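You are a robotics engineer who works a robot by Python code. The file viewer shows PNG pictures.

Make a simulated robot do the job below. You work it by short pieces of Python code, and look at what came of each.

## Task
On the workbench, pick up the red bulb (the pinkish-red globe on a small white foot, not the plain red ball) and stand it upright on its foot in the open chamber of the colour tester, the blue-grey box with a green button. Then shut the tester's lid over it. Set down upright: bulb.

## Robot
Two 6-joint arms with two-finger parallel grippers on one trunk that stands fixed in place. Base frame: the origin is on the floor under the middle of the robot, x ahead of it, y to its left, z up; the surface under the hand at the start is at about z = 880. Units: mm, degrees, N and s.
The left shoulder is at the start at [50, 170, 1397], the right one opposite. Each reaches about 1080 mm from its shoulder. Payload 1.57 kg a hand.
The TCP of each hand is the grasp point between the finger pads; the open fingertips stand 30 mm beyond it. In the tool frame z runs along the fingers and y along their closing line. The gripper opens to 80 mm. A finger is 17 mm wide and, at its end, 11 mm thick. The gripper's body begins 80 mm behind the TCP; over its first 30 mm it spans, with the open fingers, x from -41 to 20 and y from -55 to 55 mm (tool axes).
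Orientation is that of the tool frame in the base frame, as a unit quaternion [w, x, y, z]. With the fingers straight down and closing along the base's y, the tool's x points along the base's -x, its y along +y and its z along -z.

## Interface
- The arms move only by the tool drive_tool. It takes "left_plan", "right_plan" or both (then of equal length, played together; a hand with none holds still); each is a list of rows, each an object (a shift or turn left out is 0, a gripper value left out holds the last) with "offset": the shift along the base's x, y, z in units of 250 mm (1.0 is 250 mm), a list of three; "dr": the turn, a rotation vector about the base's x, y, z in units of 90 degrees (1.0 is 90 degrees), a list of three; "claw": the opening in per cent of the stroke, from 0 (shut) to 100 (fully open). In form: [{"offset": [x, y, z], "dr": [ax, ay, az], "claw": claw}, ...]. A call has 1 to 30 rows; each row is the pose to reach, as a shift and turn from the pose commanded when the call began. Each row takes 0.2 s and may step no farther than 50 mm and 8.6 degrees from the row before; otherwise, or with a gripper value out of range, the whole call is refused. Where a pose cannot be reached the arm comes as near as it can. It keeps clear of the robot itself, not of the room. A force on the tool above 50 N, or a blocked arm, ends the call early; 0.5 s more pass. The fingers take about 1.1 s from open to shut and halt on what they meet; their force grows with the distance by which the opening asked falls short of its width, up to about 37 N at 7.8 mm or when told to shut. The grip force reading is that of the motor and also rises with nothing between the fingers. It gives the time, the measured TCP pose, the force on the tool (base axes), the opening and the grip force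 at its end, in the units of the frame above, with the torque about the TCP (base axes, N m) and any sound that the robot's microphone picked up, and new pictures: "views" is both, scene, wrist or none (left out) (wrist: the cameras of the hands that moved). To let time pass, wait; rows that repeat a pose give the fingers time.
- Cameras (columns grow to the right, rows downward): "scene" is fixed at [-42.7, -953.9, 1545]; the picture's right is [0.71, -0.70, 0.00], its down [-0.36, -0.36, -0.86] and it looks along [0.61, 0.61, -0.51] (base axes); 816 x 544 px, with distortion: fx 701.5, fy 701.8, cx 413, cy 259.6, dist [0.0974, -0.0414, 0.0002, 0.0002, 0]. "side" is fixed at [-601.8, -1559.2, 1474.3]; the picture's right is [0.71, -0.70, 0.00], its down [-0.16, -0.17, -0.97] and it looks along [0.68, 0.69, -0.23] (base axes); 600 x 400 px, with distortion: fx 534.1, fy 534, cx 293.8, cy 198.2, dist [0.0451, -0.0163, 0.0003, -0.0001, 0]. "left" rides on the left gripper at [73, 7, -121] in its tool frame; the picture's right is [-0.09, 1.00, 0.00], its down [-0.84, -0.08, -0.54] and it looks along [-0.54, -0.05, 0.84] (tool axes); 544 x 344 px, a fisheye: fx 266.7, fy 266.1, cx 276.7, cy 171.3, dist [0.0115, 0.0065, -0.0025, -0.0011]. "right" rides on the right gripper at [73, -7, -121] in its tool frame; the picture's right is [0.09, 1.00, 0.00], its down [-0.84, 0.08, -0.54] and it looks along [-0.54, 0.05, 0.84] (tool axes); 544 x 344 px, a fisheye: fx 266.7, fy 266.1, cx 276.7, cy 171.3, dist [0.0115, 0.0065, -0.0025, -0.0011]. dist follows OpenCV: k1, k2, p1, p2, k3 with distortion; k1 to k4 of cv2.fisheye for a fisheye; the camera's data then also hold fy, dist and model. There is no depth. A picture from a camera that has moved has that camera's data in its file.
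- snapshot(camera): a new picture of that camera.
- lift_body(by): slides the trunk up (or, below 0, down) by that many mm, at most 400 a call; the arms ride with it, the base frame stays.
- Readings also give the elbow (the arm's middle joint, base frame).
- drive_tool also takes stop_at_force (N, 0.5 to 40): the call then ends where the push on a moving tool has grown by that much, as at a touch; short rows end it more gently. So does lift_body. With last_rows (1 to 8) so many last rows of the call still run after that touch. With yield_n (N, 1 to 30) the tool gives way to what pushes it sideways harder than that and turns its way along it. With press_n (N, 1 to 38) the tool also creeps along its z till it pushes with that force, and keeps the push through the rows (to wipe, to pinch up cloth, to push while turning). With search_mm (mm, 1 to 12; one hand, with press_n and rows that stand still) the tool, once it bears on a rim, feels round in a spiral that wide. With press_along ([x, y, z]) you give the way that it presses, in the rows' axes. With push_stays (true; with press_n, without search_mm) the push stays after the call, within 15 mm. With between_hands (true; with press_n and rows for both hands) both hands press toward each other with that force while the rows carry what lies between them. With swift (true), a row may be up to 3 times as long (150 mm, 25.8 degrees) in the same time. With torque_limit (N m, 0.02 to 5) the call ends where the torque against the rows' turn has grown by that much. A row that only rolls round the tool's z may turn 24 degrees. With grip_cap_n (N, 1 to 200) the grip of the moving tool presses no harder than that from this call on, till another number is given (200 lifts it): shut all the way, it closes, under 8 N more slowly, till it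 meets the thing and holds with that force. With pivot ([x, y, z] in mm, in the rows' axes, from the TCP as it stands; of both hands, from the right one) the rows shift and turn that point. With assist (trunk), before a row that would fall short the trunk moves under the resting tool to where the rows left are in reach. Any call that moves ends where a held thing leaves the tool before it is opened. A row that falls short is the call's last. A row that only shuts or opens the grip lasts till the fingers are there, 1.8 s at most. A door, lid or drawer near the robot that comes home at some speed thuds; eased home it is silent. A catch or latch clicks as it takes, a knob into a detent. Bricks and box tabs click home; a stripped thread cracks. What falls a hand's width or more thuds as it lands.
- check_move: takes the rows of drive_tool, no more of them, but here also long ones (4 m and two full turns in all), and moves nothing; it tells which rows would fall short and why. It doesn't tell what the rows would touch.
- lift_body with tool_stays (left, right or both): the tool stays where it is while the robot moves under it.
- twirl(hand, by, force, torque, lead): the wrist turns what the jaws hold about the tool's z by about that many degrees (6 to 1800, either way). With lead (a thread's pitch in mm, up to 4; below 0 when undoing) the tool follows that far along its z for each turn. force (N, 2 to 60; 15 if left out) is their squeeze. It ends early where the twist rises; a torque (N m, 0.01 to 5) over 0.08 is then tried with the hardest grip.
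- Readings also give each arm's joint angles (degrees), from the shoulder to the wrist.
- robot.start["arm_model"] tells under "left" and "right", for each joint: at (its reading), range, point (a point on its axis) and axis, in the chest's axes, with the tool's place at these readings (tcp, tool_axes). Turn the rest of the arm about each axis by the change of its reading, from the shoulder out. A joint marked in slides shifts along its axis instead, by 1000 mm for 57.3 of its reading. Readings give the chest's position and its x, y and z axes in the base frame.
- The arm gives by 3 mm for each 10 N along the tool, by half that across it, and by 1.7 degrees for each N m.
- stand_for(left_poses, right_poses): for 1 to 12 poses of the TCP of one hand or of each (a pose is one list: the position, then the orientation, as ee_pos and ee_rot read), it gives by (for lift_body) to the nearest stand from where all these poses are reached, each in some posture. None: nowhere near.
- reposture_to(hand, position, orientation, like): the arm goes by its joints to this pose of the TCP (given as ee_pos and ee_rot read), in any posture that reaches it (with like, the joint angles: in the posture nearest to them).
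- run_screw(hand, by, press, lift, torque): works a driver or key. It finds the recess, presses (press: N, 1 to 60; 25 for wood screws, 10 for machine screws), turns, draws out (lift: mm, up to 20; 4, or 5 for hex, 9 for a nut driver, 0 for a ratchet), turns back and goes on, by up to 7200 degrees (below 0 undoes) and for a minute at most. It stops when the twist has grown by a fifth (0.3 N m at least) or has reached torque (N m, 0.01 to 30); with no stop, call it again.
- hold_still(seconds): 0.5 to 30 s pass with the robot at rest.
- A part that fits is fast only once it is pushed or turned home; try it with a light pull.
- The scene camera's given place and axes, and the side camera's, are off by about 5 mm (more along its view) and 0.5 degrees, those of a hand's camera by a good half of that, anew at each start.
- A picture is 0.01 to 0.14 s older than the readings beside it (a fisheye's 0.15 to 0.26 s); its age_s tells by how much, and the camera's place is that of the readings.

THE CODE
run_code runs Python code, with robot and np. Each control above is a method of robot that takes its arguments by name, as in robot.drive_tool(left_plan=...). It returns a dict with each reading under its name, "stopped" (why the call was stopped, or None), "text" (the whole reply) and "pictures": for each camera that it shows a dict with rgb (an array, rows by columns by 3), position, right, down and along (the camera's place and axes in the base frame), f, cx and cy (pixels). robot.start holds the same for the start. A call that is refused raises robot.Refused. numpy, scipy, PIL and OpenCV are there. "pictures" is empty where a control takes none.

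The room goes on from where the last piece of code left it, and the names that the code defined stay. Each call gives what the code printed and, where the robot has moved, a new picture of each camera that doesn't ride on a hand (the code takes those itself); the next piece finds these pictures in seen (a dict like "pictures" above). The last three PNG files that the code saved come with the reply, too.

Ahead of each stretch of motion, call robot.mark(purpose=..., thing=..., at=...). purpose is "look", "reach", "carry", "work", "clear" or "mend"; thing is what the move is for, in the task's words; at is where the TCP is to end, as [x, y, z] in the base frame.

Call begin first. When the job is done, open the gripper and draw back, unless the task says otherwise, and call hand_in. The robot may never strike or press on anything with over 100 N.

Request:
begin()

```text
The code runs in /workdir/runs/start0.
t: 0.0
left_ee_pos: [662.6, -3.6, 1176.8]
left_ee_rot: [-0.001, 0.001, 1.0, 0.0]
left_ft_force: [0.5, 1.0, -0.5]
left_moment: [0.02, -0.01, 0.0]
left_gripper_width: 79.9
left_finger_force: 0.1
left_joint angles: [-15.7, 0.0, 6.8, 6.8, 0.0, -90.0, 15.7]
left_elbow: [567.6, 24.0, 1394.9]
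right_ee_pos: [205.8, -637.3, 1175.9]
right_ee_rot: [0.0, 0.0, 1.0, 0.001]
right_ft_force: [-0.2, 0.5, -0.4]
right_moment: [-0.01, 0.0, -0.02]
right_gripper_width: 80.0
right_finger_force: 0.2
right_joint angles: [71.6, 0.0, 3.2, 2.1, 0.0, -90.0, -71.6]
right_elbow: [173.1, -540.9, 1396.8]
trunk travel left (down, up): [-902.0, 68.0]
chest position: [-0.0, -1.9, 1395.8]
chest axes: [[1.0, 0.0, 0.0], [0.0, 1.0, 0.0009], [0.0, -0.0009, 1.0]]
at 0 s; pictures: scene, side
```

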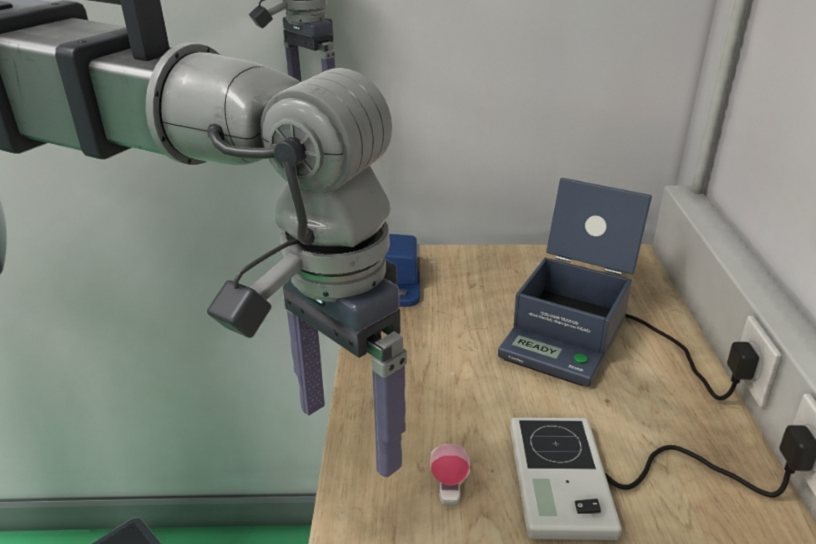

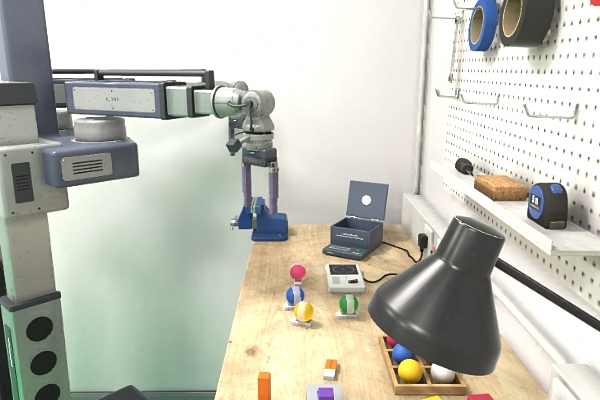

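```python
import numpy as np, cv2
from PIL import Image
print(robot.start.keys())
print(robot.start['arm_model'])
for k,v in robot.start['pictures'].items():
    print(k,{a:(b if a!='rgb' else b.shape) for a,b in v.items()})
S={}
for c in ['scene','side','left','right']:
    r=robot.snapshot(camera=c)
    p=r['pictures'][c]; S[c]=p
    print(c,{a:(b if a!='rgb' else b.shape) for a,b in p.items()})
def save(rgb,name,box=None,s=1):
    im=Image.fromarray(np.asarray(rgb,dtype=np.uint8))
    if box: im=im.crop(box)
    im=im.resize((int(im.width*s),int(im.height*s)),Image.BICUBIC); im.save(name)
save(S['left']['rgb'],'l.png',s=2);save(S['right']['rgb'],'r.png',s=2);save(S['side']['rgb'],'side.png',(220,160,460,400),5)
```

```text
dict_keys(['stopped', 'text', 't', 'left_ee_pos', 'left_ee_rot', 'left_ft_force', 'left_moment', 'left_gripper_width', 'left_finger_force', 'left_joint angles', 'left_elbow', 'right_ee_pos', 'right_ee_rot', 'right_ft_force', 'right_moment', 'right_gripper_width', 'right_finger_force', 'right_joint angles', 'right_elbow', 'trunk travel left (down, up)', 'chest position', 'chest axes', 'pictures', 'arm_model'])
{'left': {'at': [-15.7, 0.0, 6.8, 6.8, 0.01, -89.99, 15.69], 'range': [[-107.0, 107.0], [0.0, 0.0], [0.0, 14.0], [0.0, 14.0], [-164.0, 164.0], [-115.0, 115.0], [-172.0, 172.0]], 'point': [[50.0, 171.1, -109.5], [50.0, 171.2, 0.5], [433.8, 63.3, 0.6], [567.4, 25.8, 0.7], [567.4, 25.8, 0.7], [663.6, -1.3, 0.7], [663.6, -1.4, -64.3]], 'axis': [[0.0, 0.0009, 1.0], [0.0, 0.0, 0.0], [0.9627, -0.2707, 0.0003], [0.9627, -0.2707, 0.0003], [-0.9627, 0.2707, -0.0003], [-0.2707, -0.9627, 0.001], [-0.0002, 0.0011, 1.0]], 'slides': [False, False, True, True, False, False, False], 'tcp': [663.7, -1.6, -219.3], 'tool_axes': [[-1.0, 0.0003, -0.0002], [0.0003,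 1.0, -0.0011], [0.0002, -0.0011, -1.0]]}, 'right': {'at': [71.62, 0.0, 3.15, 2.09, 0.0, -90.0, -71.62], 'range': [[-107.0, 107.0], [0.0, 0.0], [0.0, 14.0], [0.0, 14.0], [-164.0, 164.0], [-115.0, 115.0], [-172.0, 172.0]], 'point': [[50.0, -168.9, -109.2], [50.0, -168.8, 0.8], [155.6, -486.7, 1.1], [173.4, -540.2, 1.2], [173.4, -540.2, 1.2], [204.9, -635.1, 1.2], [204.9, -635.2, -63.8]], 'axis': [[0.0, -0.0009, -1.0], [0.0, 0.0, 0.0], [0.3154, -0.949, 0.0009], [0.3154, -0.949, 0.0009], [0.3154, -0.949, 0.0009], [-0.949, -0.3154, 0.0003], [0.0, -0.0009, -1.0]], 'slides': [False, False, True, True, False, False, False], 'tcp': [204.9, -635.3, -218.8], 'tool_axes': [[-1.0, 0.0, 0.0], [0.0, 1.0, -0.0009], [0.0, -0.0009, -1.0]]}}
scene {'position': array([ -42.7, -953.9, 1545. ]), 'right': array([ 0.7101, -0.7041,  0.    ]), 'down': array([-0.3561, -0.3591, -0.8627]), 'along': array([ 0.6074,  0.6126, -0.5057]), 'f': 701.5, 'cx': 413.0, 'cy': 259.6, 'fy': 701.8, 'dist': array([ 0.0974, -0.0414,  0.0002,  0.0002,  0.    ]), 'model': 'radial', 'age_s': 0.046, 'rgb': (544, 816, 3)}
right {'position': array([ 132. , -642.9, 1296.9]), 'right': array([-0.0932,  0.9957,  0.0022]), 'down': array([0.8368, 0.0771, 0.5421]), 'along': array([ 0.5396,  0.0524, -0.8403]), 'f': 266.7, 'cx': 276.7, 'cy': 171.3, 'fy': 266.1, 'dist': array([ 0.0115,  0.0065, -0.0025, -0.0011]), 'model': 'fisheye', 'age_s': 0.213, 'rgb': (344, 544, 3)}
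left {'position': array([ 590. ,    3.8, 1297.7]), 'right': array([0.0935, 0.9956, 0.002 ]), 'down': array([ 0.8361, -0.0796,  0.5428]), 'along': array([ 0.5405, -0.0491, -0.8399]), 'f': 266.7, 'cx': 276.7, 'cy': 171.3, 'fy': 266.1, 'dist': array([ 0.0115,  0.0065, -0.0025, -0.0011]), 'model': 'fisheye', 'age_s': 0.232, 'rgb': (344, 544, 3)}
side {'position': array([ -601.8, -1559.2,  1474.3]), 'right': array([ 0.7099, -0.7043,  0.    ]), 'down': array([-0.1645, -0.1658, -0.9723]), 'along': array([ 0.6848,  0.6902, -0.2336]), 'f': 534.1, 'cx': 293.8, 'cy': 198.2, 'fy': 534.0, 'dist': array([ 0.0451, -0.0163,  0.0003, -0.0001,  0.    ]), 'model': 'radial', 'age_s': 0.084, 'rgb': (400, 600, 3)}
scene {'position': array([ -42.7, -953.9, 1545. ]), 'right': array([ 0.7101, -0.7041,  0.    ]), 'down': array([-0.3561, -0.3591, -0.8627]), 'along': array([ 0.6074,  0.6126, -0.5057]), 'f': 701.5, 'cx': 413.0, 'cy': 259.6, 'fy': 701.8, 'dist': array([ 0.0974, -0.0414,  0.0002,  0.0002,  0.    ]), 'model': 'radial', 'age_s': 0.046, 'rgb': (544, 816, 3)}
side {'position': array([ -601.8, -1559.2,  1474.3]), 'right': array([ 0.7099, -0.7043,  0.    ]), 'down': array([-0.1645, -0.1658, -0.9723]), 'along': array([ 0.6848,  0.6902, -0.2336]), 'f': 534.1, 'cx': 293.8, 'cy': 198.2, 'fy': 534.0, 'dist': array([ 0.0451, -0.0163,  0.0003, -0.0001,  0.    ]), 'model': 'radial', 'age_s': 0.084, 'rgb': (400, 600, 3)}
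left {'position': array([ 590. ,    3.8, 1297.7]), 'right': array([0.0935, 0.9956, 0.002 ]), 'down': array([ 0.8361, -0.0796,  0.5428]), 'along': array([ 0.5405, -0.0491, -0.8399]), 'f': 266.7, 'cx': 276.7, 'cy': 171.3, 'fy': 266.1, 'dist': array([ 0.0115,  0.0065, -0.0025, -0.0011]), 'model': 'fisheye', 'age_s': 0.232, 'rgb': (344, 544, 3)}
right {'position': array([ 132. , -642.9, 1296.9]), 'right': array([-0.0932,  0.9957,  0.0022]), 'down': array([0.8368, 0.0771, 0.5421]), 'along': array([ 0.5396,  0.0524, -0.8403]), 'f': 266.7, 'cx': 276.7, 'cy': 171.3, 'fy': 266.1, 'dist': array([ 0.0115,  0.0065, -0.0025, -0.0011]), 'model': 'fisheye', 'age_s': 0.213, 'rgb': (344, 544, 3)}
at 0 s; pictures: l.png, r.png, side.png
```

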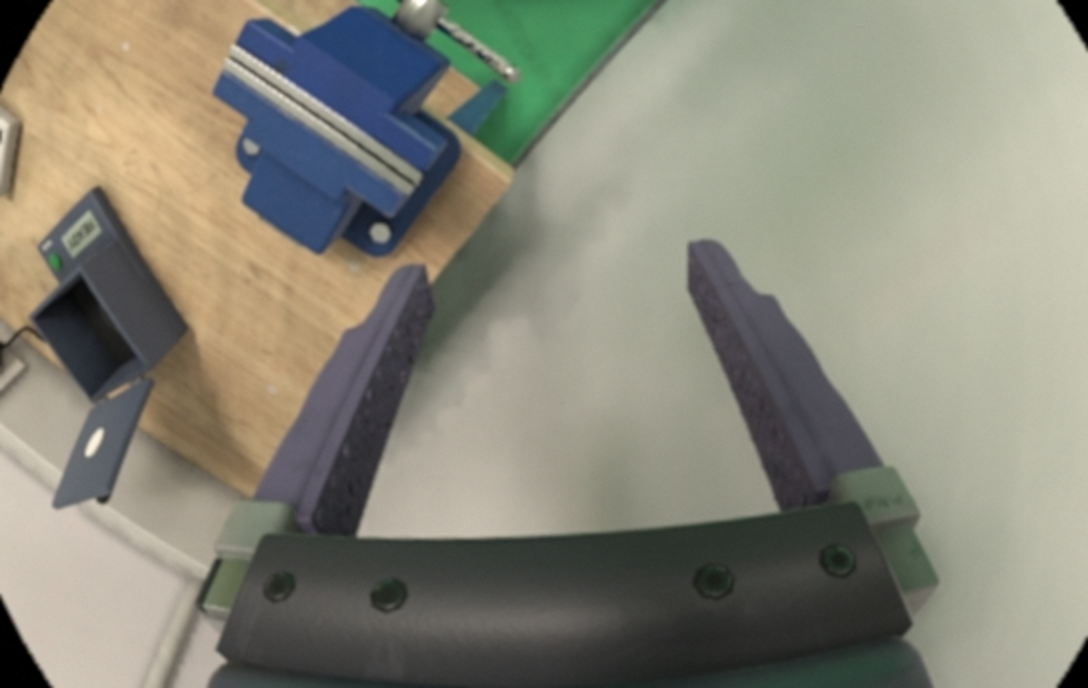

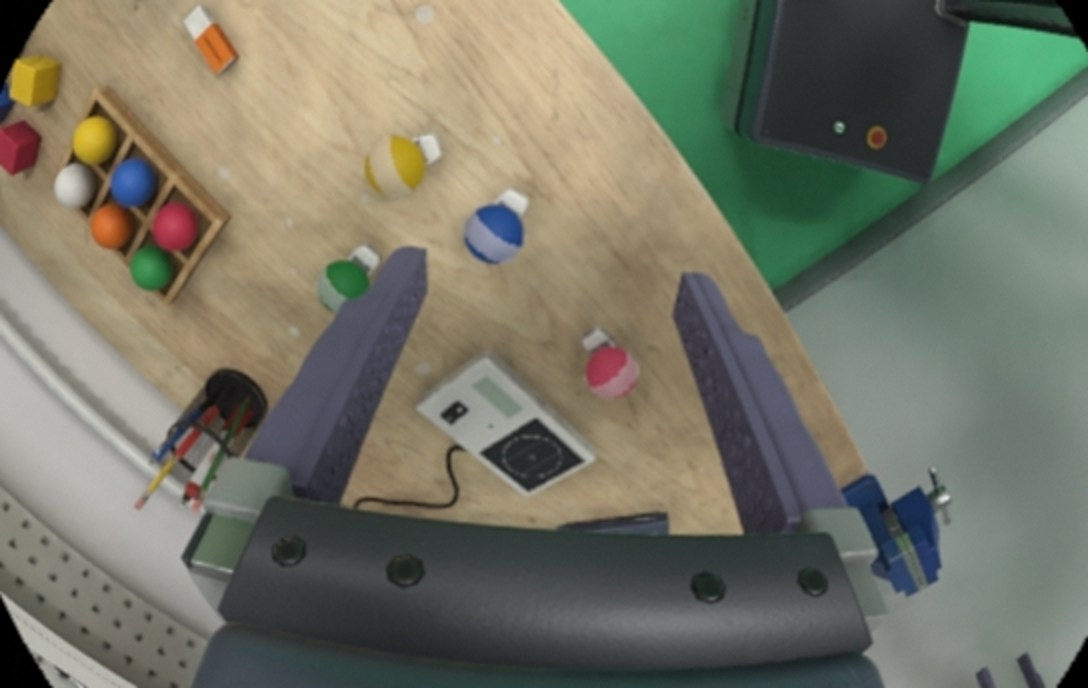

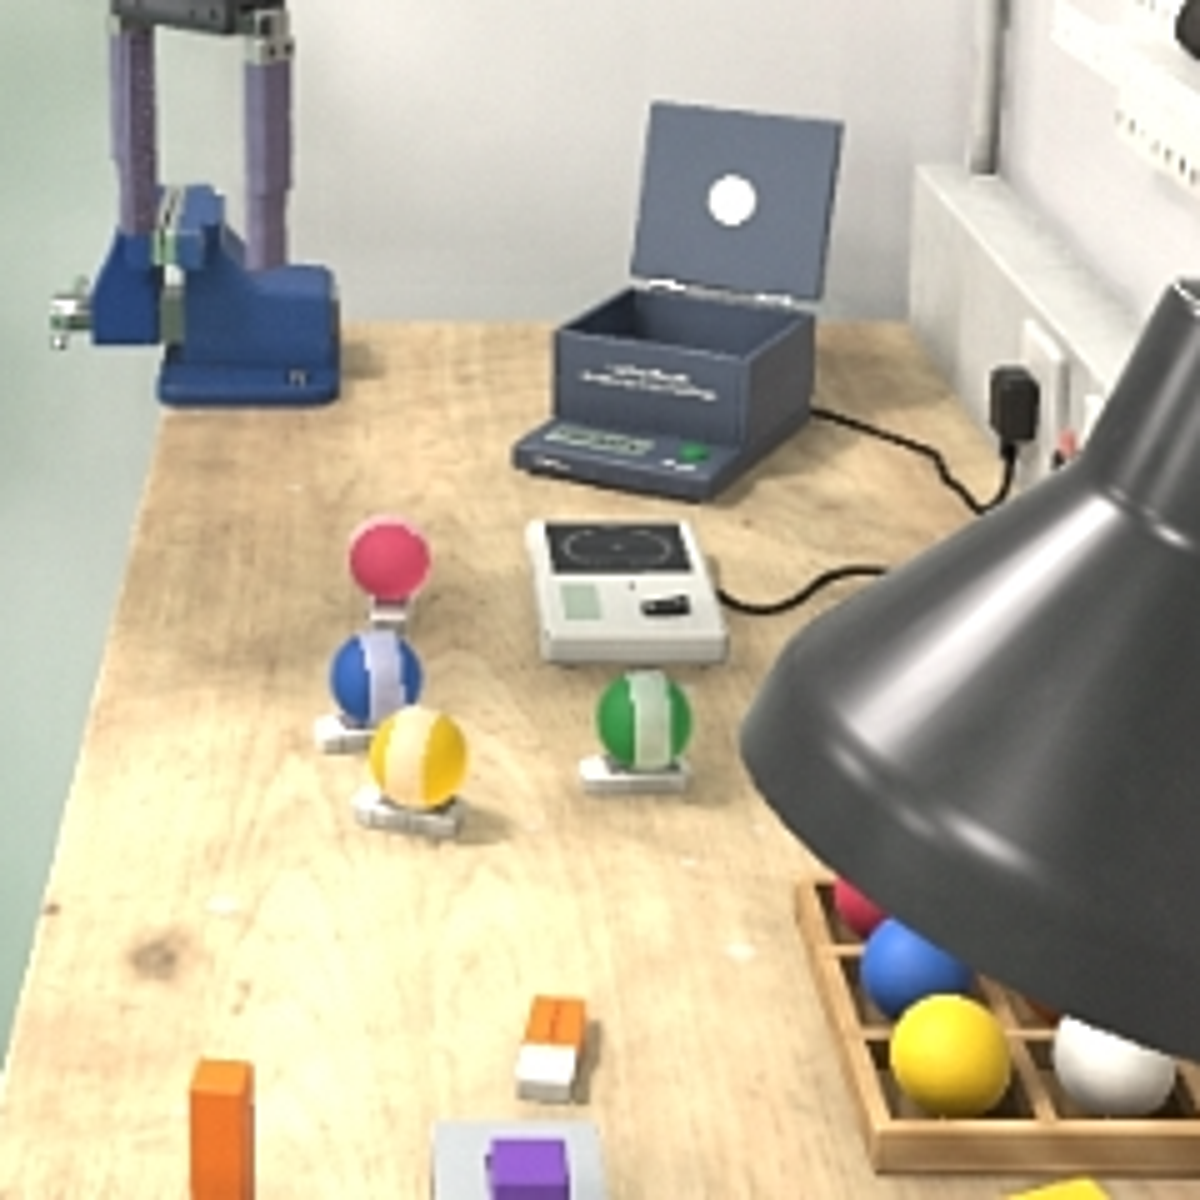

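```python
def avg(c,n=6):
    ps=[robot.snapshot(camera=c)['pictures'][c] for _ in range(n)]
    p=dict(ps[-1]); p['rgb']=np.mean([q['rgb'].astype(float) for q in ps],axis=0); return p
for c in S: S[c]=avg(c)
from PIL import ImageDraw
def crop(p,name,box,s,g=1.0,pts=None,grid=10,lines=None):
    rgb=(np.clip(np.asarray(p['rgb'],float)/255,0,1)**g*255).astype(np.uint8)
    im=Image.fromarray(rgb).crop(box); im=im.resize((int(im.width*s),int(im.height*s)),Image.BICUBIC)
    d=ImageDraw.Draw(im)
    f=lambda u,v:((u-box[0]+.5)*s,(v-box[1]+.5)*s)
    for u in range(-(-box[0]//grid)*grid,box[2],grid):
        x,_=f(u,0); d.line([x,0,x,8],fill=(255,0,0)); d.text((x+2,8),str(u),fill=(255,0,0))
    for v in range(-(-box[1]//grid)*grid,box[3],grid):
        _,y=f(0,v); d.line([0,y,8,y],fill=(255,0,0)); d.text((10,y-5),str(v),fill=(255,0,0))
    if pts is not None:
        for u,v in pts:
            x,y=f(u,v); d.ellipse([x-2,y-2,x+2,y+2],outline=(255,255,0))
    if lines is not None:
        for L in lines:
            d.line([f(u,v) for u,v in L],fill=(0,255,0))
    im.save(name)
crop(S['scene'],'a.png',(480,165,680,395),5,0.7)
crop(S['scene'],'b.png',(410,430,490,515),10)
crop(S['right'],'c.png',(275,150,335,210),14)
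```

```text
at 0 s; pictures: a.png, b.png, c.png
```

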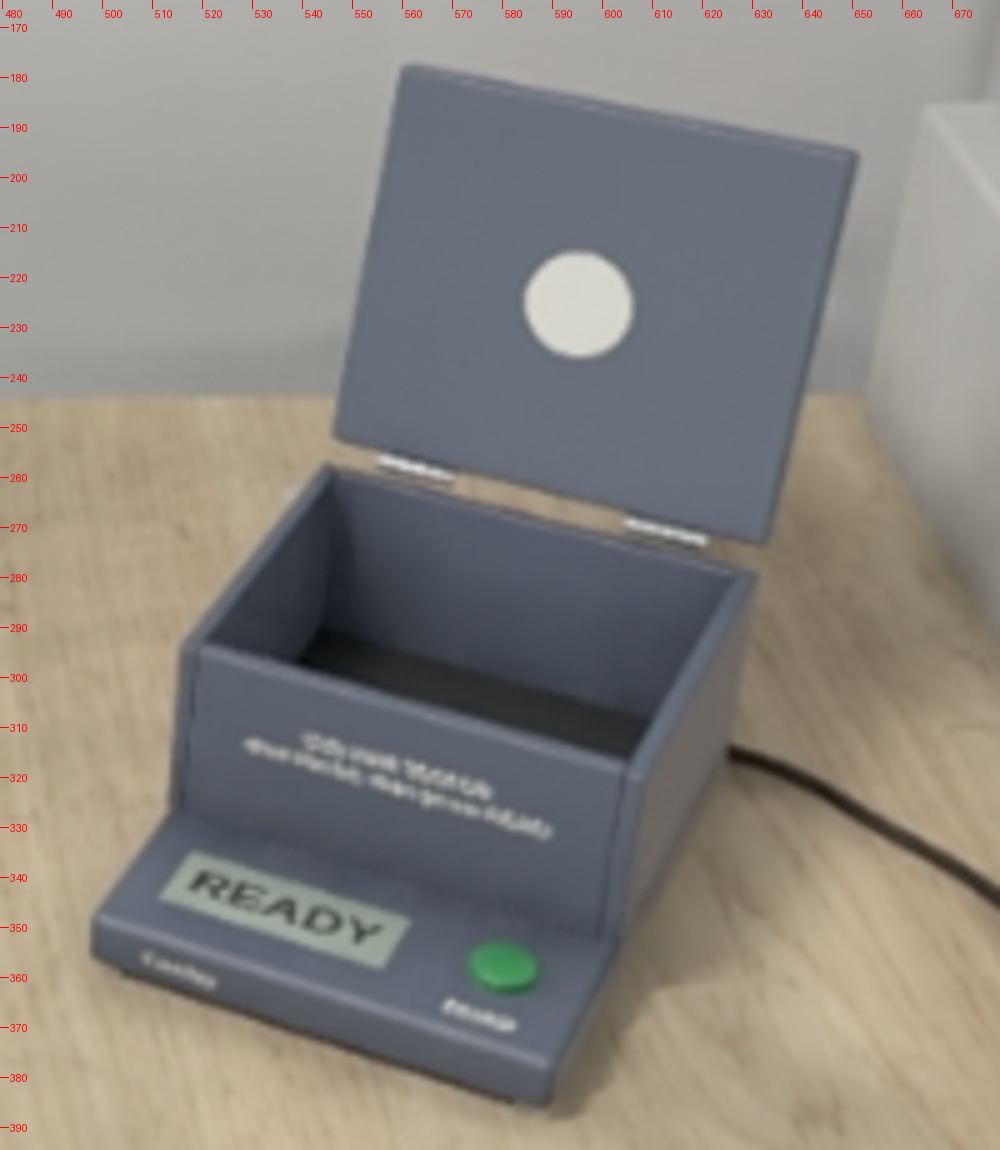

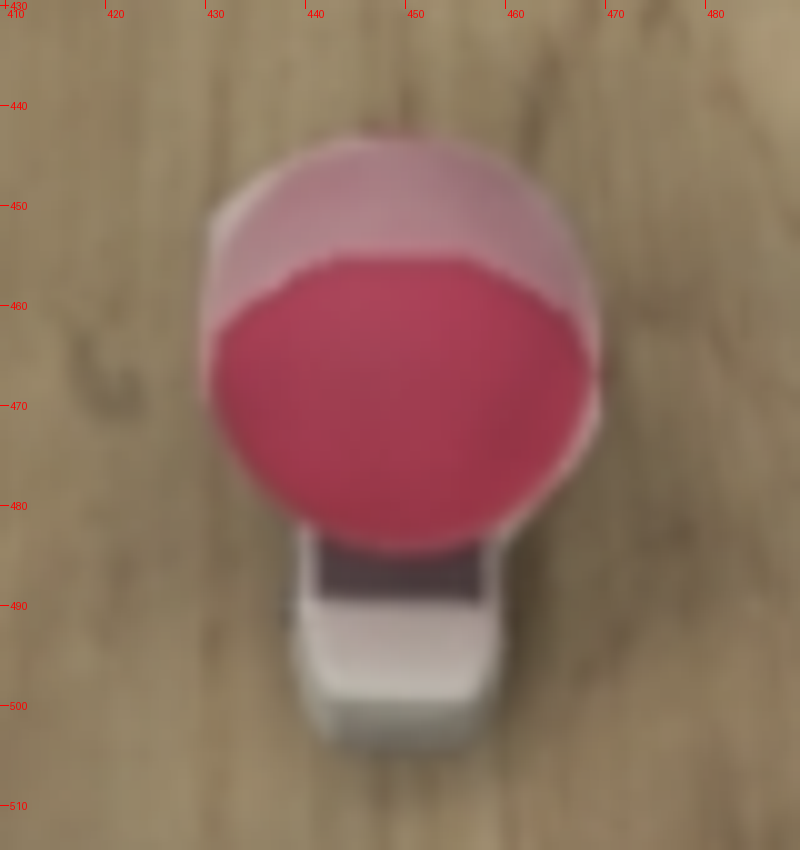

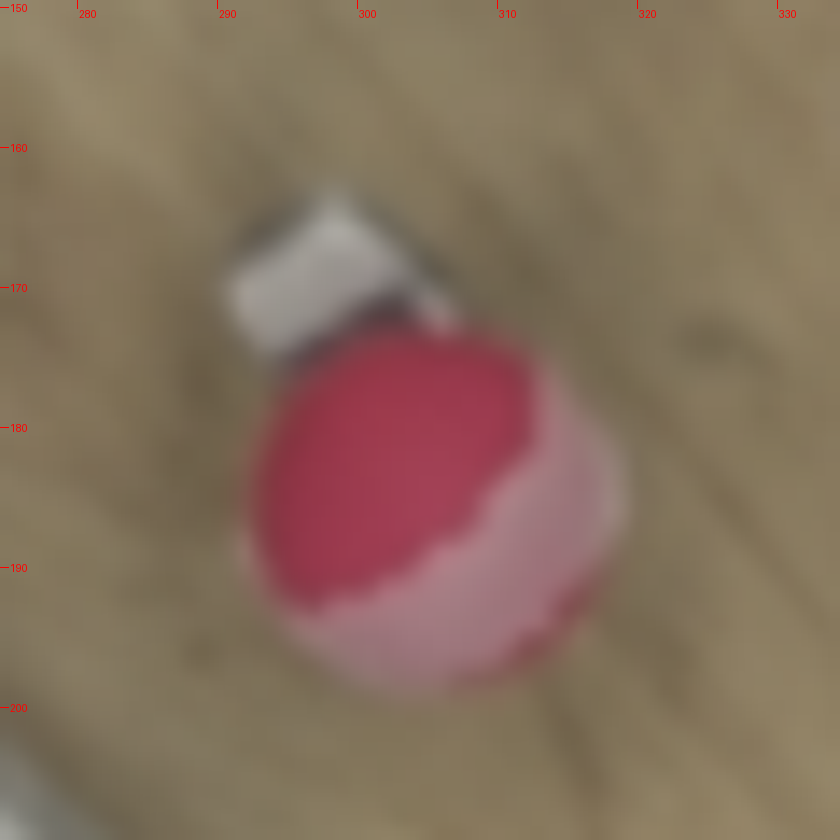

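```python
crop(S['left'],'a.png',(0,80,110,265),6,0.7)
crop(S['side'],'b.png',(315,172,400,268),11,0.8)
crop(S['side'],'c.png',(275,255,370,335),11,1.5)
```

```text
at 0 s; pictures: a.png, b.png, c.png
```

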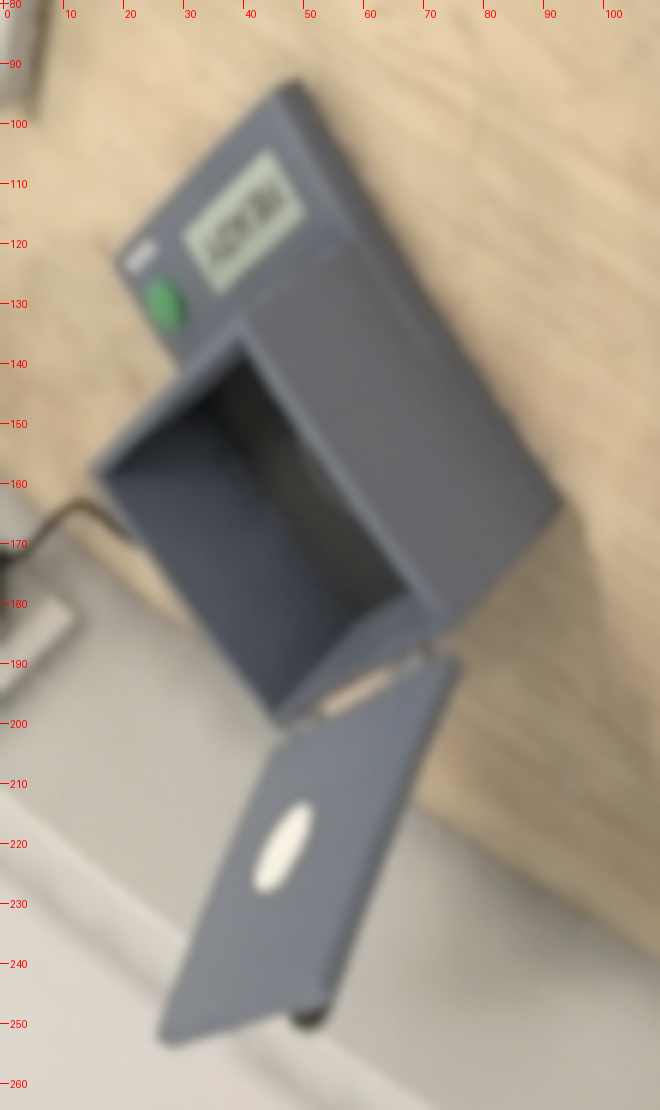

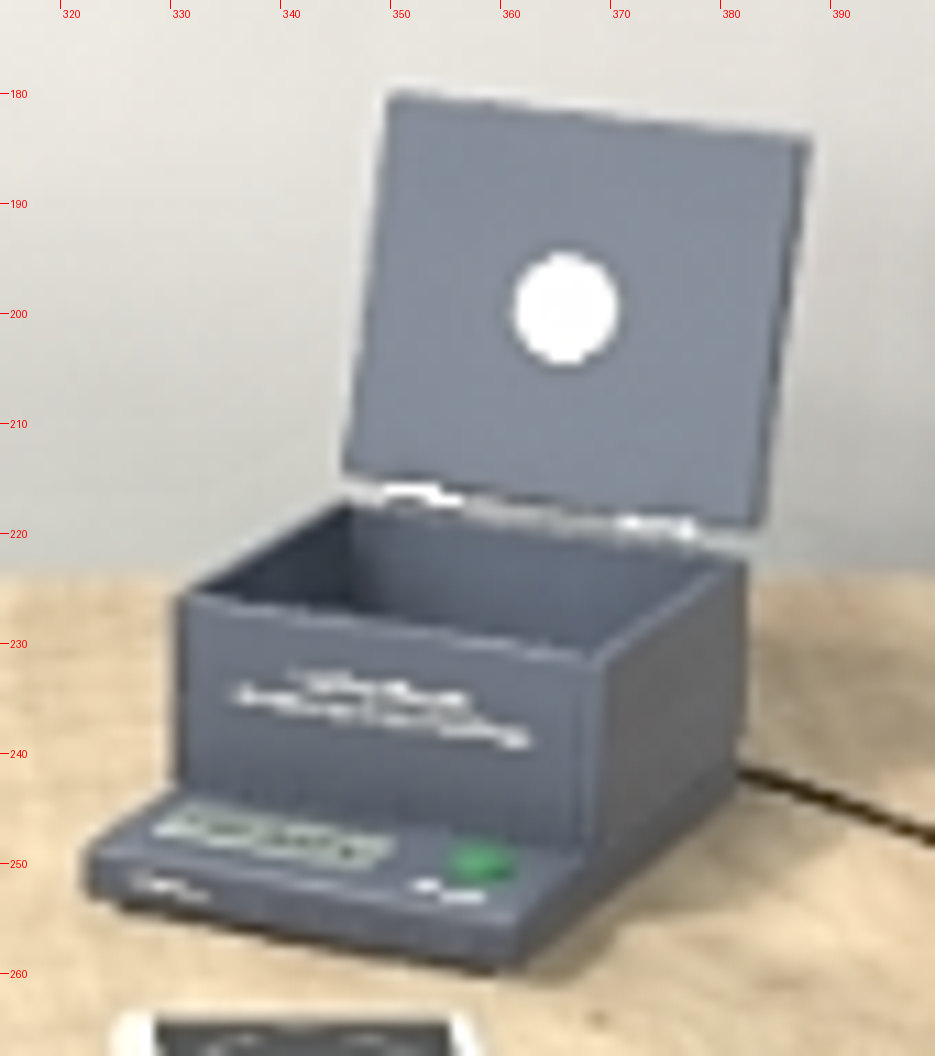

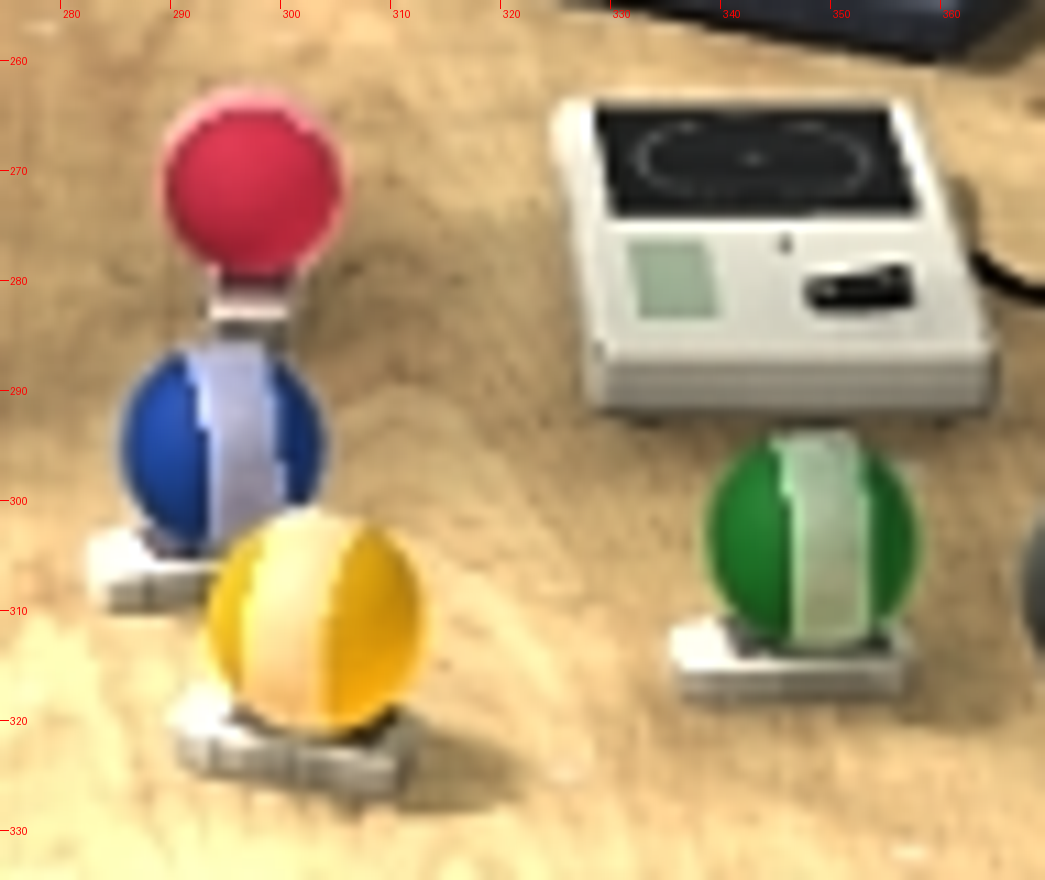

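```python
from scipy.optimize import least_squares
from scipy.spatial.transform import Rotation as Rot
def KD(p): return np.array([[p['f'],0,p['cx']],[0,p['fy'],p['cy']],[0,0,1.]]),np.array(p['dist'],float)
def RM(p): return np.array([p['right'],p['down'],p['along']],float)
def ray(p,uv):
    K,D=KD(p); x=np.array([[uv]],float)
    n=(cv2.fisheye.undistortPoints(x,K,D) if p['model']=='fisheye' else cv2.undistortPoints(x,K,D)).ravel()
    d=RM(p).T@np.array([n[0],n[1],1]); return np.array(p['position'],float),d/np.linalg.norm(d)
def proj(p,P):
    K,D=KD(p); X=((np.atleast_2d(P)-p['position'])@RM(p).T).reshape(-1,1,3).astype(float)
    z=np.zeros(3)
    uv=(cv2.fisheye.projectPoints(X,z,z,K,D) if p['model']=='fisheye' else cv2.projectPoints(X,z,z,K,D))[0]
    return uv.reshape(-1,2)
def tri(obs):
    A=np.zeros((3,3));b=np.zeros(3);rs=[ray(p,uv) for p,uv in obs]
    for o,d in rs:
        M=np.eye(3)-np.outer(d,d);A+=M;b+=M@o
    P=np.linalg.solve(A,b)
    return P,[round(float(np.linalg.norm(np.cross(P-o,d))),1) for o,d in rs]
def onz(p,uv,z):
    o,d=ray(p,uv); return o+d*(z-o[2])/d[2]
np.set_printoptions(precision=1,suppress=True)
sc=lambda x,y:(480+x/5-.5,165+y/5-.5)
lf=lambda x,y:(x/6-.5,80+y/6-.5)
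sd=lambda x,y:(315+x/11-.5,172+y/11-.5)
print('bulb',tri([(S['scene'],(449.5,463.7)),(S['right'],(305.7,186)),(S['side'],(297.5,271))]))
print('bulb',tri([(S['scene'],(449.5,463.7)),(S['right'],(305.7,186))]))
T={'FL':((183,645),(240,318),(174,596)),'FR':((640,775),(88,470),(603,662)),'BL':((327,464),(447,628),(345,502)),'BR':((759,571),(280,728),(750,562)),
'lidTL':((403,69),(325,1000),(388,93)),'lidTR':((856,157),(158,1040),(803,138)),'lidBL':((333,437),(445,655),(343,472)),'lidBR':((765,546),(275,745),(757,528)),
'dot':((579,304),(283,848),(566,309)),'btn':((503,965),(164,305),(482,860)),'baseFLtop':((93,918),(282,85),(84,853)),'baseFRtop':((553,1063),(112,260),(522,918))}
TP={}
for k,(a,b,c) in T.items():
    TP[k],e=tri([(S['scene'],sc(*a)),(S['left'],lf(*b)),(S['side'],sd(*c))]); print(k,TP[k],e,tri([(S['scene'],sc(*a)),(S['left'],lf(*b))]))
print('foot corners',tri([(S['scene'],(441,499)),(S['right'],(298.3,163.5))]),tri([(S['scene'],(457,499)),(S['right'],(290.5,170))]))
```

```text
bulb (array([ 398.2, -566.8,  926.2]), [2.5, 2.1, 0.5])
bulb (array([ 398.6, -566.9,  925.9]), [2.3, 2.3])
FL [ 684.  -434.9  968.7] [3.7, 5.4, 2.3] (array([ 683.9, -435.3,  967.1]), [4.4, 4.4])
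FR [ 722.4 -566.2  968. ] [3.6, 6.2, 2.8] (array([ 722.2, -566.4,  966.2]), [4.8, 4.8])
BL [ 799.8 -404.   969.8] [3.4, 5.8, 2.3] (array([ 799.3, -403.7,  968.7]), [4.6, 4.6])
BR [ 839.7 -533.5  967.7] [5.3, 7.6, 2.6] (array([ 839.9, -533.8,  966. ]), [6.4, 6.4])
lidTL [ 837.3 -390.1 1094.2] [3.2, 4.5, 3.3] (array([ 838.5, -391.4, 1091.9]), [3.2, 3.2])
lidTR [ 873.6 -523.8 1093.6] [4.3, 7.3, 3.8] (array([ 874.3, -524.7, 1091.2]), [5.6, 5.6])
lidBL [ 803.9 -401.3  978. ] [3.7, 5.3, 2.3] (array([ 804.3, -401.8,  976.2]), [4.3, 4.3])
lidBR [ 842.7 -532.6  975.9] [4.7, 8.9, 4.6] (array([ 842.7, -532.9,  973. ]), [6.7, 6.7])
dot [ 836.2 -463.  1036.1] [4.3, 6.7, 2.8] (array([ 836.5, -463.5, 1034.2]), [5.4, 5.4])
btn [ 686.8 -552.   912.7] [3.9, 6.0, 2.6] (array([ 686.6, -552.3,  911. ]), [4.8, 4.8])
baseFLtop [ 628.3 -449.6  904.6] [4.7, 6.1, 1.9] (array([ 628.2, -449.9,  903.1]), [5.3, 5.3])
baseFRtop [ 665.6 -582.7  907.6] [4.0, 6.8, 3.2] (array([ 665.2, -582.8,  905.6]), [5.3, 5.3])
foot corners (array([ 366.2, -583.4,  907.4]), [2.9, 2.9]) (array([ 381.3, -594.8,  905.1]), [2.2, 2.2])
at 0 s; pictures: none, as the robot has not moved
```

```python
print(robot.check_move(right_plan=[{'offset':[192/250,70/250,-100/250],'dr':[0,0,0.5]},{'offset':[192/250,70/250,-240/250],'dr':[0,0,0.5]}])['text'])
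def Rdown(yaw,pitch=0):
    # pitch>0: fingers lean forward (away along yaw)
    return Rot.from_euler('z',yaw,degrees=True)*Rot.from_euler('y',-pitch,degrees=True)*Rot.from_quat([0,1,0,0])
def q(R): x=R.as_quat(); return [float(x[3]),float(x[0]),float(x[1]),float(x[2])]
print(robot.stand_for(right_poses=[[398,-567,940]+q(Rdown(40))])['text'])
print(robot.stand_for(right_poses=[[761,-485,955]+q(Rdown(15))])['text'])
for n,uv,z in [('bench corner',(256,85),888),('bench edge',(218,138),888),('vise jaw end',(206,92),1010),('vise jaw other end',(116,31),1010),('vise foot',(190,126),895),('vise handle',(257,37),960),('floor/wall',(258,83),0),('floor/wall',(332,0),0)]:
    print(n,onz(S['left'],uv,z))
for n,uv in [('far edge',(430,244)),('far edge',(650,244)),('front edge',(338,350)),('front edge',(311,540))]:
    print(n,onz(S['scene'],uv,888))
```

```text
right hand would fall short: row 1, 2 (row 1: the arm can't take that pose from this posture; short by 224.0 mm and 45.0 degrees; no clear posture reaches the last pose from here; with assist the robot looks for a place from which the rows are in reach)
by: None
by: None
bench corner [690.8 -37.3 888. ]
bench edge [ 775.8 -114.5  888. ]
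vise jaw end [ 661.6  -82.2 1010. ]
vise jaw other end [ 568.4 -177.1 1010. ]
vise foot [ 744.6 -156.6  895. ]
vise handle [611.3 -21.6 960. ]
floor/wall [ 900.2 -115.2    0. ]
floor/wall [517.4 267.5   0. ]
far edge [ 811.5 -138.9  888. ]
far edge [1108.3 -434.   888. ]
front edge [ 475.1 -270.2  888. ]
front edge [ 241.6 -509.   888. ]
at 0 s; pictures: scene, side
```

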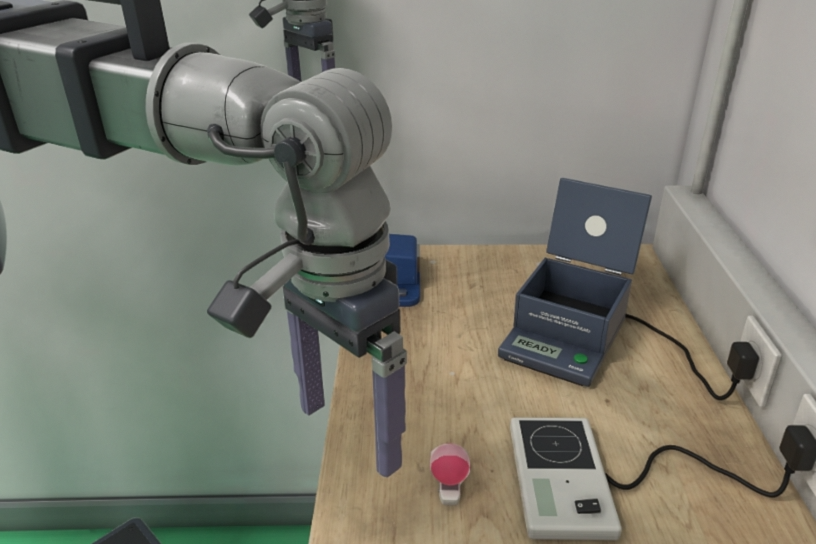

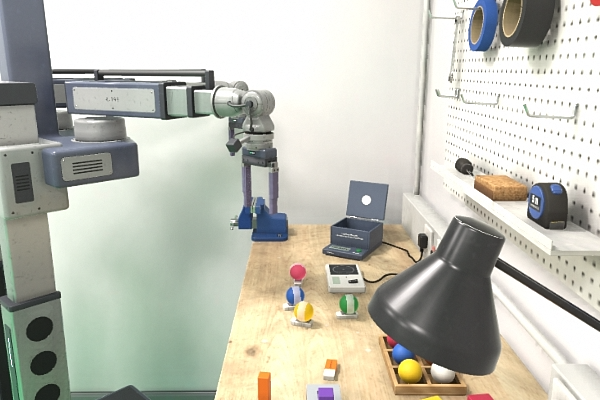

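```python
def ck(**k):
    try: print(robot.check_move(**k)['text'])
    except Exception as e: print('ERR',e)
ck(right_plan=[{'offset':[192/250,70/250,0],'dr':[0,0,0.5]}])
ck(right_plan=[{'offset':[192/250,70/250,0]}])
ck(right_plan=[{'offset':[0,0,-20/250]}])
ck(right_plan=[{'offset':[0,0,-60/250]}])
ck(right_plan=[{'offset':[0,0,-100/250]}])
ck(right_plan=[{'offset':[0,0,-100/250]}],left_plan=[{'offset':[0,0,-100/250]}])
ck(right_plan=[{'offset':[192/250,70/250,-240/250],'dr':[0,0,0.5]}],left_plan=[{'offset':[0,0,-240/250]}])
ck(right_plan=[{'offset':[555/250,152/250,0],'dr':[0,0,0.16]}])
for z in [1176,1150,1100,1050,1000,950]:
    print(z,robot.stand_for(right_poses=[[398,-567,z]+q(Rdown(40))])['text'],robot.stand_for(right_poses=[[761,-485,z]+q(Rdown(15))])['text'])
print(q(Rdown(0)))
```

```text
every row is in reach
every row is in reach
right hand would fall short: row 1 (row 1: the arm can't take that pose from this posture; short by 20.0 mm and 0.0 degrees; no clear posture reaches the last pose from here; with assist the robot looks for a place from which the rows are in reach)
right hand would fall short: row 1 (row 1: the arm can't take that pose from this posture; short by 59.0 mm and 0.0 degrees; no clear posture reaches the last pose from here; with assist the robot looks for a place from which the rows are in reach)
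right hand would fall short: row 1 (row 1: the arm can't take that pose from this posture; short by 99.0 mm and 0.0 degrees; the last pose is in reach with the trunk moved by -100.0 mm; with assist the robot looks for a place from which the rows are in reach)
left hand would fall short: row 1 (row 1: the arm can't take that pose from this posture; short by 99.0 mm and 0.0 degrees; the last pose is in reach with the trunk moved by -100.0 mm; with assist the robot looks for a place from which the rows are in reach)
right hand would fall short: row 1 (row 1: the arm can't take that pose from this posture; short by 99.0 mm and 0.0 degrees; the last pose is in reach with the trunk moved by -100.0 mm; with assist the robot looks for a place from which the rows are in reach)
left hand would fall short: row 1 (row 1: the arm can't take that pose from this posture; short by 239.0 mm and 0.0 degrees; no clear posture reaches the last pose from here; with assist the robot looks for a place from which the rows are in reach)
right hand would fall short: row 1 (row 1: the arm can't take that pose from this posture; short by 314.0 mm and 45.0 degrees; no clear posture reaches the last pose from here; with assist the robot looks for a place from which the rows are in reach)
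every row is in reach
1176 by: 0.0 by: 0.0
1150 by: None by: None
1100 by: None by: None
1050 by: None by: None
1000 by: None by: None
950 by: None by: None
[0.0, 0.0, 1.0, 0.0]
at 0 s; pictures: scene, side
```

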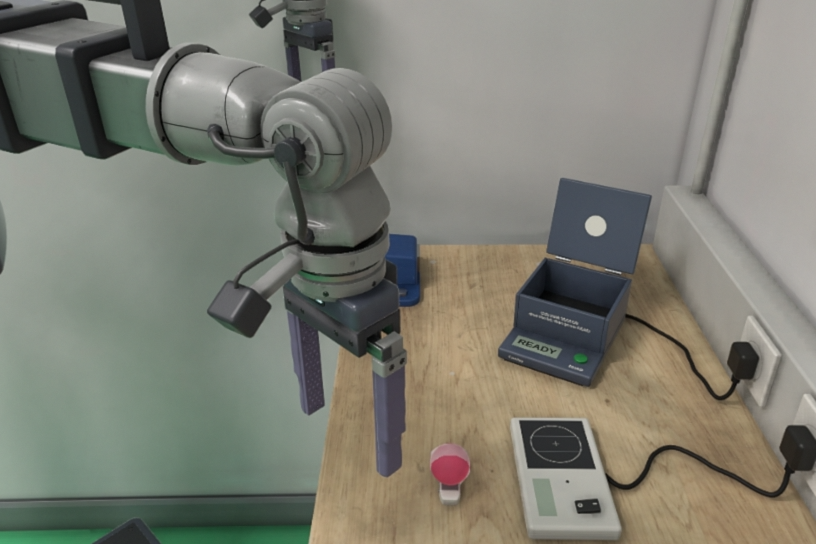

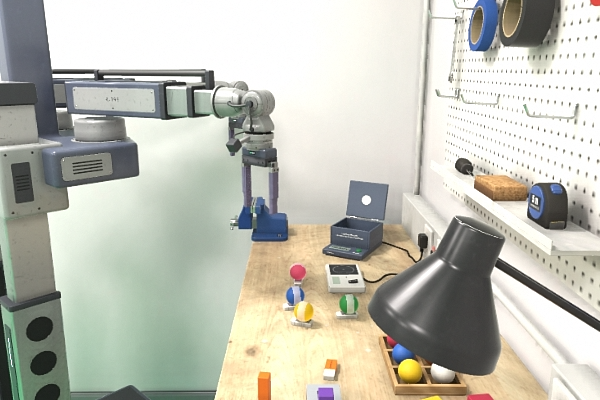

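```python
s5=lambda x,y:(220+x/5-.5,160+y/5-.5)
print('jaw far',tri([(S['side'],s5(178,188)),(S['left'],(207,92))]))
print('jaw near',tri([(S['side'],s5(164,232)),(S['left'],(115,30))]))
print('handle end',tri([(S['side'],s5(78,272)),(S['left'],(257,37))]))
print('hub',tri([(S['side'],s5(62,312)),(S['left'],(212,6))]))
for z in (900,):
    a=onz(S['scene'],(440.8,489.6),z);b=onz(S['scene'],(458,489.6),z);print(a,b,np.degrees(np.arctan2(*(b-a)[1::-1]))+90)
    a=onz(S['scene'],(449,499),z);print(a,np.degrees(np.arctan2(-566.9-a[1],398.6-a[0])))
    a=onz(S['right'],(298.3,163.5),z);b=onz(S['right'],(290.5,170),z);print(a,b,np.degrees(np.arctan2(*(b-a)[1::-1]))+90)
    c=onz(S['right'],(305.7,186),923);m=(a+b)/2;print(c,np.degrees(np.arctan2(*(c-m)[1::-1])))
    print(onz(S['scene'],(449.5,463.7),923))
```

```text
jaw far (array([ 661.4,  -80.6, 1012.5]), [0.3, 0.3])
jaw near (array([ 566.9, -176.1, 1013.1]), [0.2, 0.2])
handle end (array([611.8, -22.3, 946. ]), [0.5, 0.5])
hub (array([559.5, -74.1, 936.2]), [3.8, 3.8])
[ 384.  -569.3  900. ] [ 398.2 -583.2  900. ] 45.46253850427777
[ 380.9 -585.   900. ] 45.636553299985195
[ 367.3 -582.2  900. ] [ 381.9 -594.1  900. ] 50.77689108437442
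[ 397.8 -566.5  923. ] 42.94253759431628
[ 403.5 -564.2  923. ]
at 0 s; pictures: none, as the robot has not moved
```

```python
import time
def show(r,h='right'):
    print('t',r['t'],'stopped',r['stopped'])
    print('\n'.join(l for l in r['text'].split('\n') if not l.startswith(('left_','chest axes','t:','right_elbow')) or l.startswith(('left_ee_pos','left_ft'))))
def ease(n):
    t=np.arange(1,n+1)/n; return 0.5*t+0.5*(3*t**2-2*t**3)
def rows(dp,rv,n,claw=None):
    out=[]
    for s in ease(n):
        r={'offset':[float(x) for x in np.array(dp)*s/250],'dr':[float(x) for x in np.array(rv)*s/90]}
        if claw is not None: r['claw']=float(claw)
        out.append(r)
    return out
p0=np.array(robot.start['right_ee_pos'])
robot.mark(purpose='reach',thing='red bulb',at=[398,-567,936])
r=robot.drive_tool(right_plan=rows([398-p0[0],-567-p0[1],0],[0,0,45],8),left_plan=rows([-105,35,0],[0,0,0],8))
show(r)
if not r['stopped']:
    r=robot.lift_body(by=-170); show(r)
W1=avg('right',4)
crop(W1,'a.png',(0,0,544,344),2,grid=50,pts=proj(W1,[[398.2,-566.8,926]]))
```

```text
t 2.8 stopped None
left_ee_pos: [557.9, 32.2, 1176.2]
left_ft_force: [0.0, 0.4, 0.3]
right_ee_pos: [397.1, -566.6, 1175.2]
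right_ee_rot: [0.0, -0.382, 0.924, 0.0]
right_ft_force: [-0.1, -0.1, -0.3]
right_moment: [0.02, 0.0, -0.03]
right_gripper_width: 80.0
right_finger_force: 0.1
right_joint angles: [48.7, 0.0, 4.1, 3.1, 0.0, -89.9, -93.6]
left joints allow a turn about the tool's z of: [180.0, -150.0]
right joints allow a turn about the tool's z of: [260.0, -70.0]
trunk travel left (down, up): [-902.0, 68.0]
chest position: [0.2, -1.7, 1395.8]
t 5.3 stopped None
left_ee_pos: [556.3, 33.3, 1007.7]
left_ft_force: [0.2, 0.5, 0.8]
right_ee_pos: [398.2, -565.4, 1006.7]
right_ee_rot: [0.0, -0.382, 0.924, 0.0]
right_ft_force: [0.1, 0.3, -0.3]
right_moment: [-0.01, -0.02, -0.02]
right_gripper_width: 80.0
right_finger_force: 0.1
right_joint angles: [48.6, 0.0, 4.1, 3.1, 0.0, -89.9, -93.6]
trunk travel left (down, up): [-732.0, 238.0]
chest position: [0.9, -1.2, 1226.6]
at 5 s; pictures: scene, side, a.png
```

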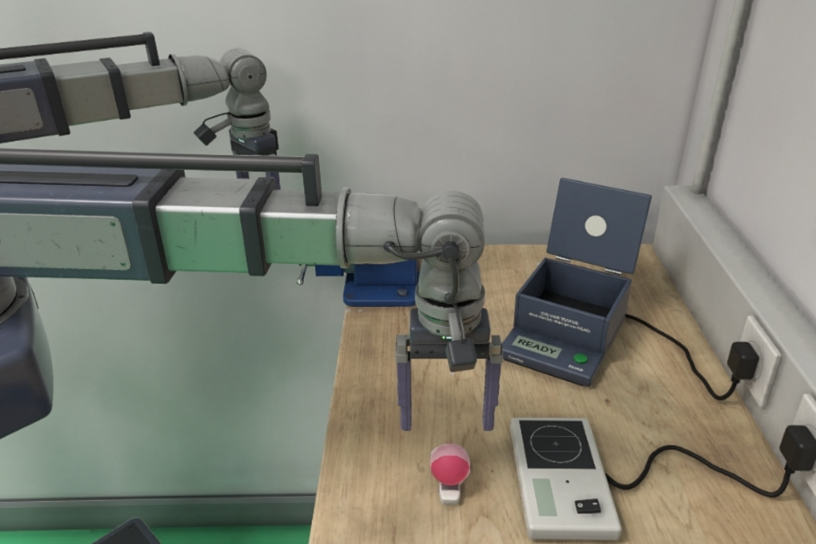

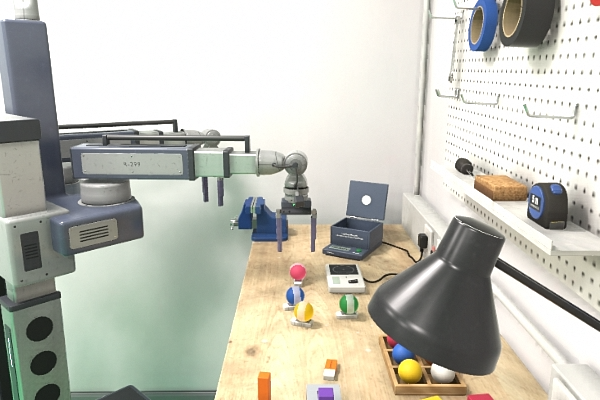

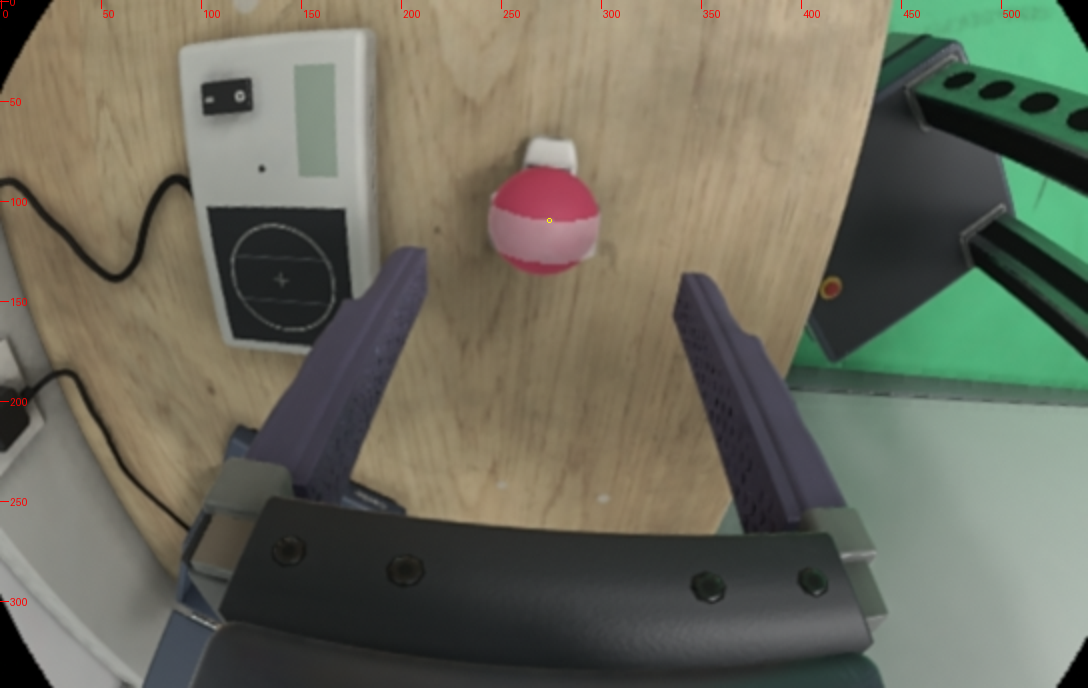

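```python
def Rq(qq): return Rot.from_quat([qq[1],qq[2],qq[3],qq[0]])
def tips(r):
    R=Rq(r['right_ee_rot']);w=r['right_gripper_width']/2
    return np.array(r['right_ee_pos'])+R.apply([[sx*8.5,sy*(w+e),30] for sx in(-1,1) for sy in(-1,1) for e in (0,11)])
r1=r
crop(W1,'a.png',(180,55,370,175),6,pts=proj(W1,tips(r)))
Sc1=avg('scene',4)
crop(Sc1,'b.png',(385,395,525,515),8,pts=proj(Sc1,tips(r)))
print(tri([(W1,(271.7,109.4)),(S['right'],(305.7,186))]))
print(tri([(W1,(271.7,109.4)),(S['right'],(305.7,186)),(S['scene'],(449.5,463.7))]))
print('spot',tri([(W1,(218.3,114.6)),(S['right'],(288.7,196.3))]))
print('spot2',tri([(W1,(122.5,1.5)),(S['right'],(211,184.3))]))
```

```text
(array([ 402. , -565.6,  917.1]), [0.3, 0.3])
(array([ 399.6, -567. ,  924.8]), [1.1, 2.5, 2.3])
spot (array([ 452.6, -588. ,  885.1]), [0.3, 0.3])
spot2 (array([ 445.8, -743. ,  873.4]), [1.1, 1.1])
at 5 s; pictures: a.png, b.png
```

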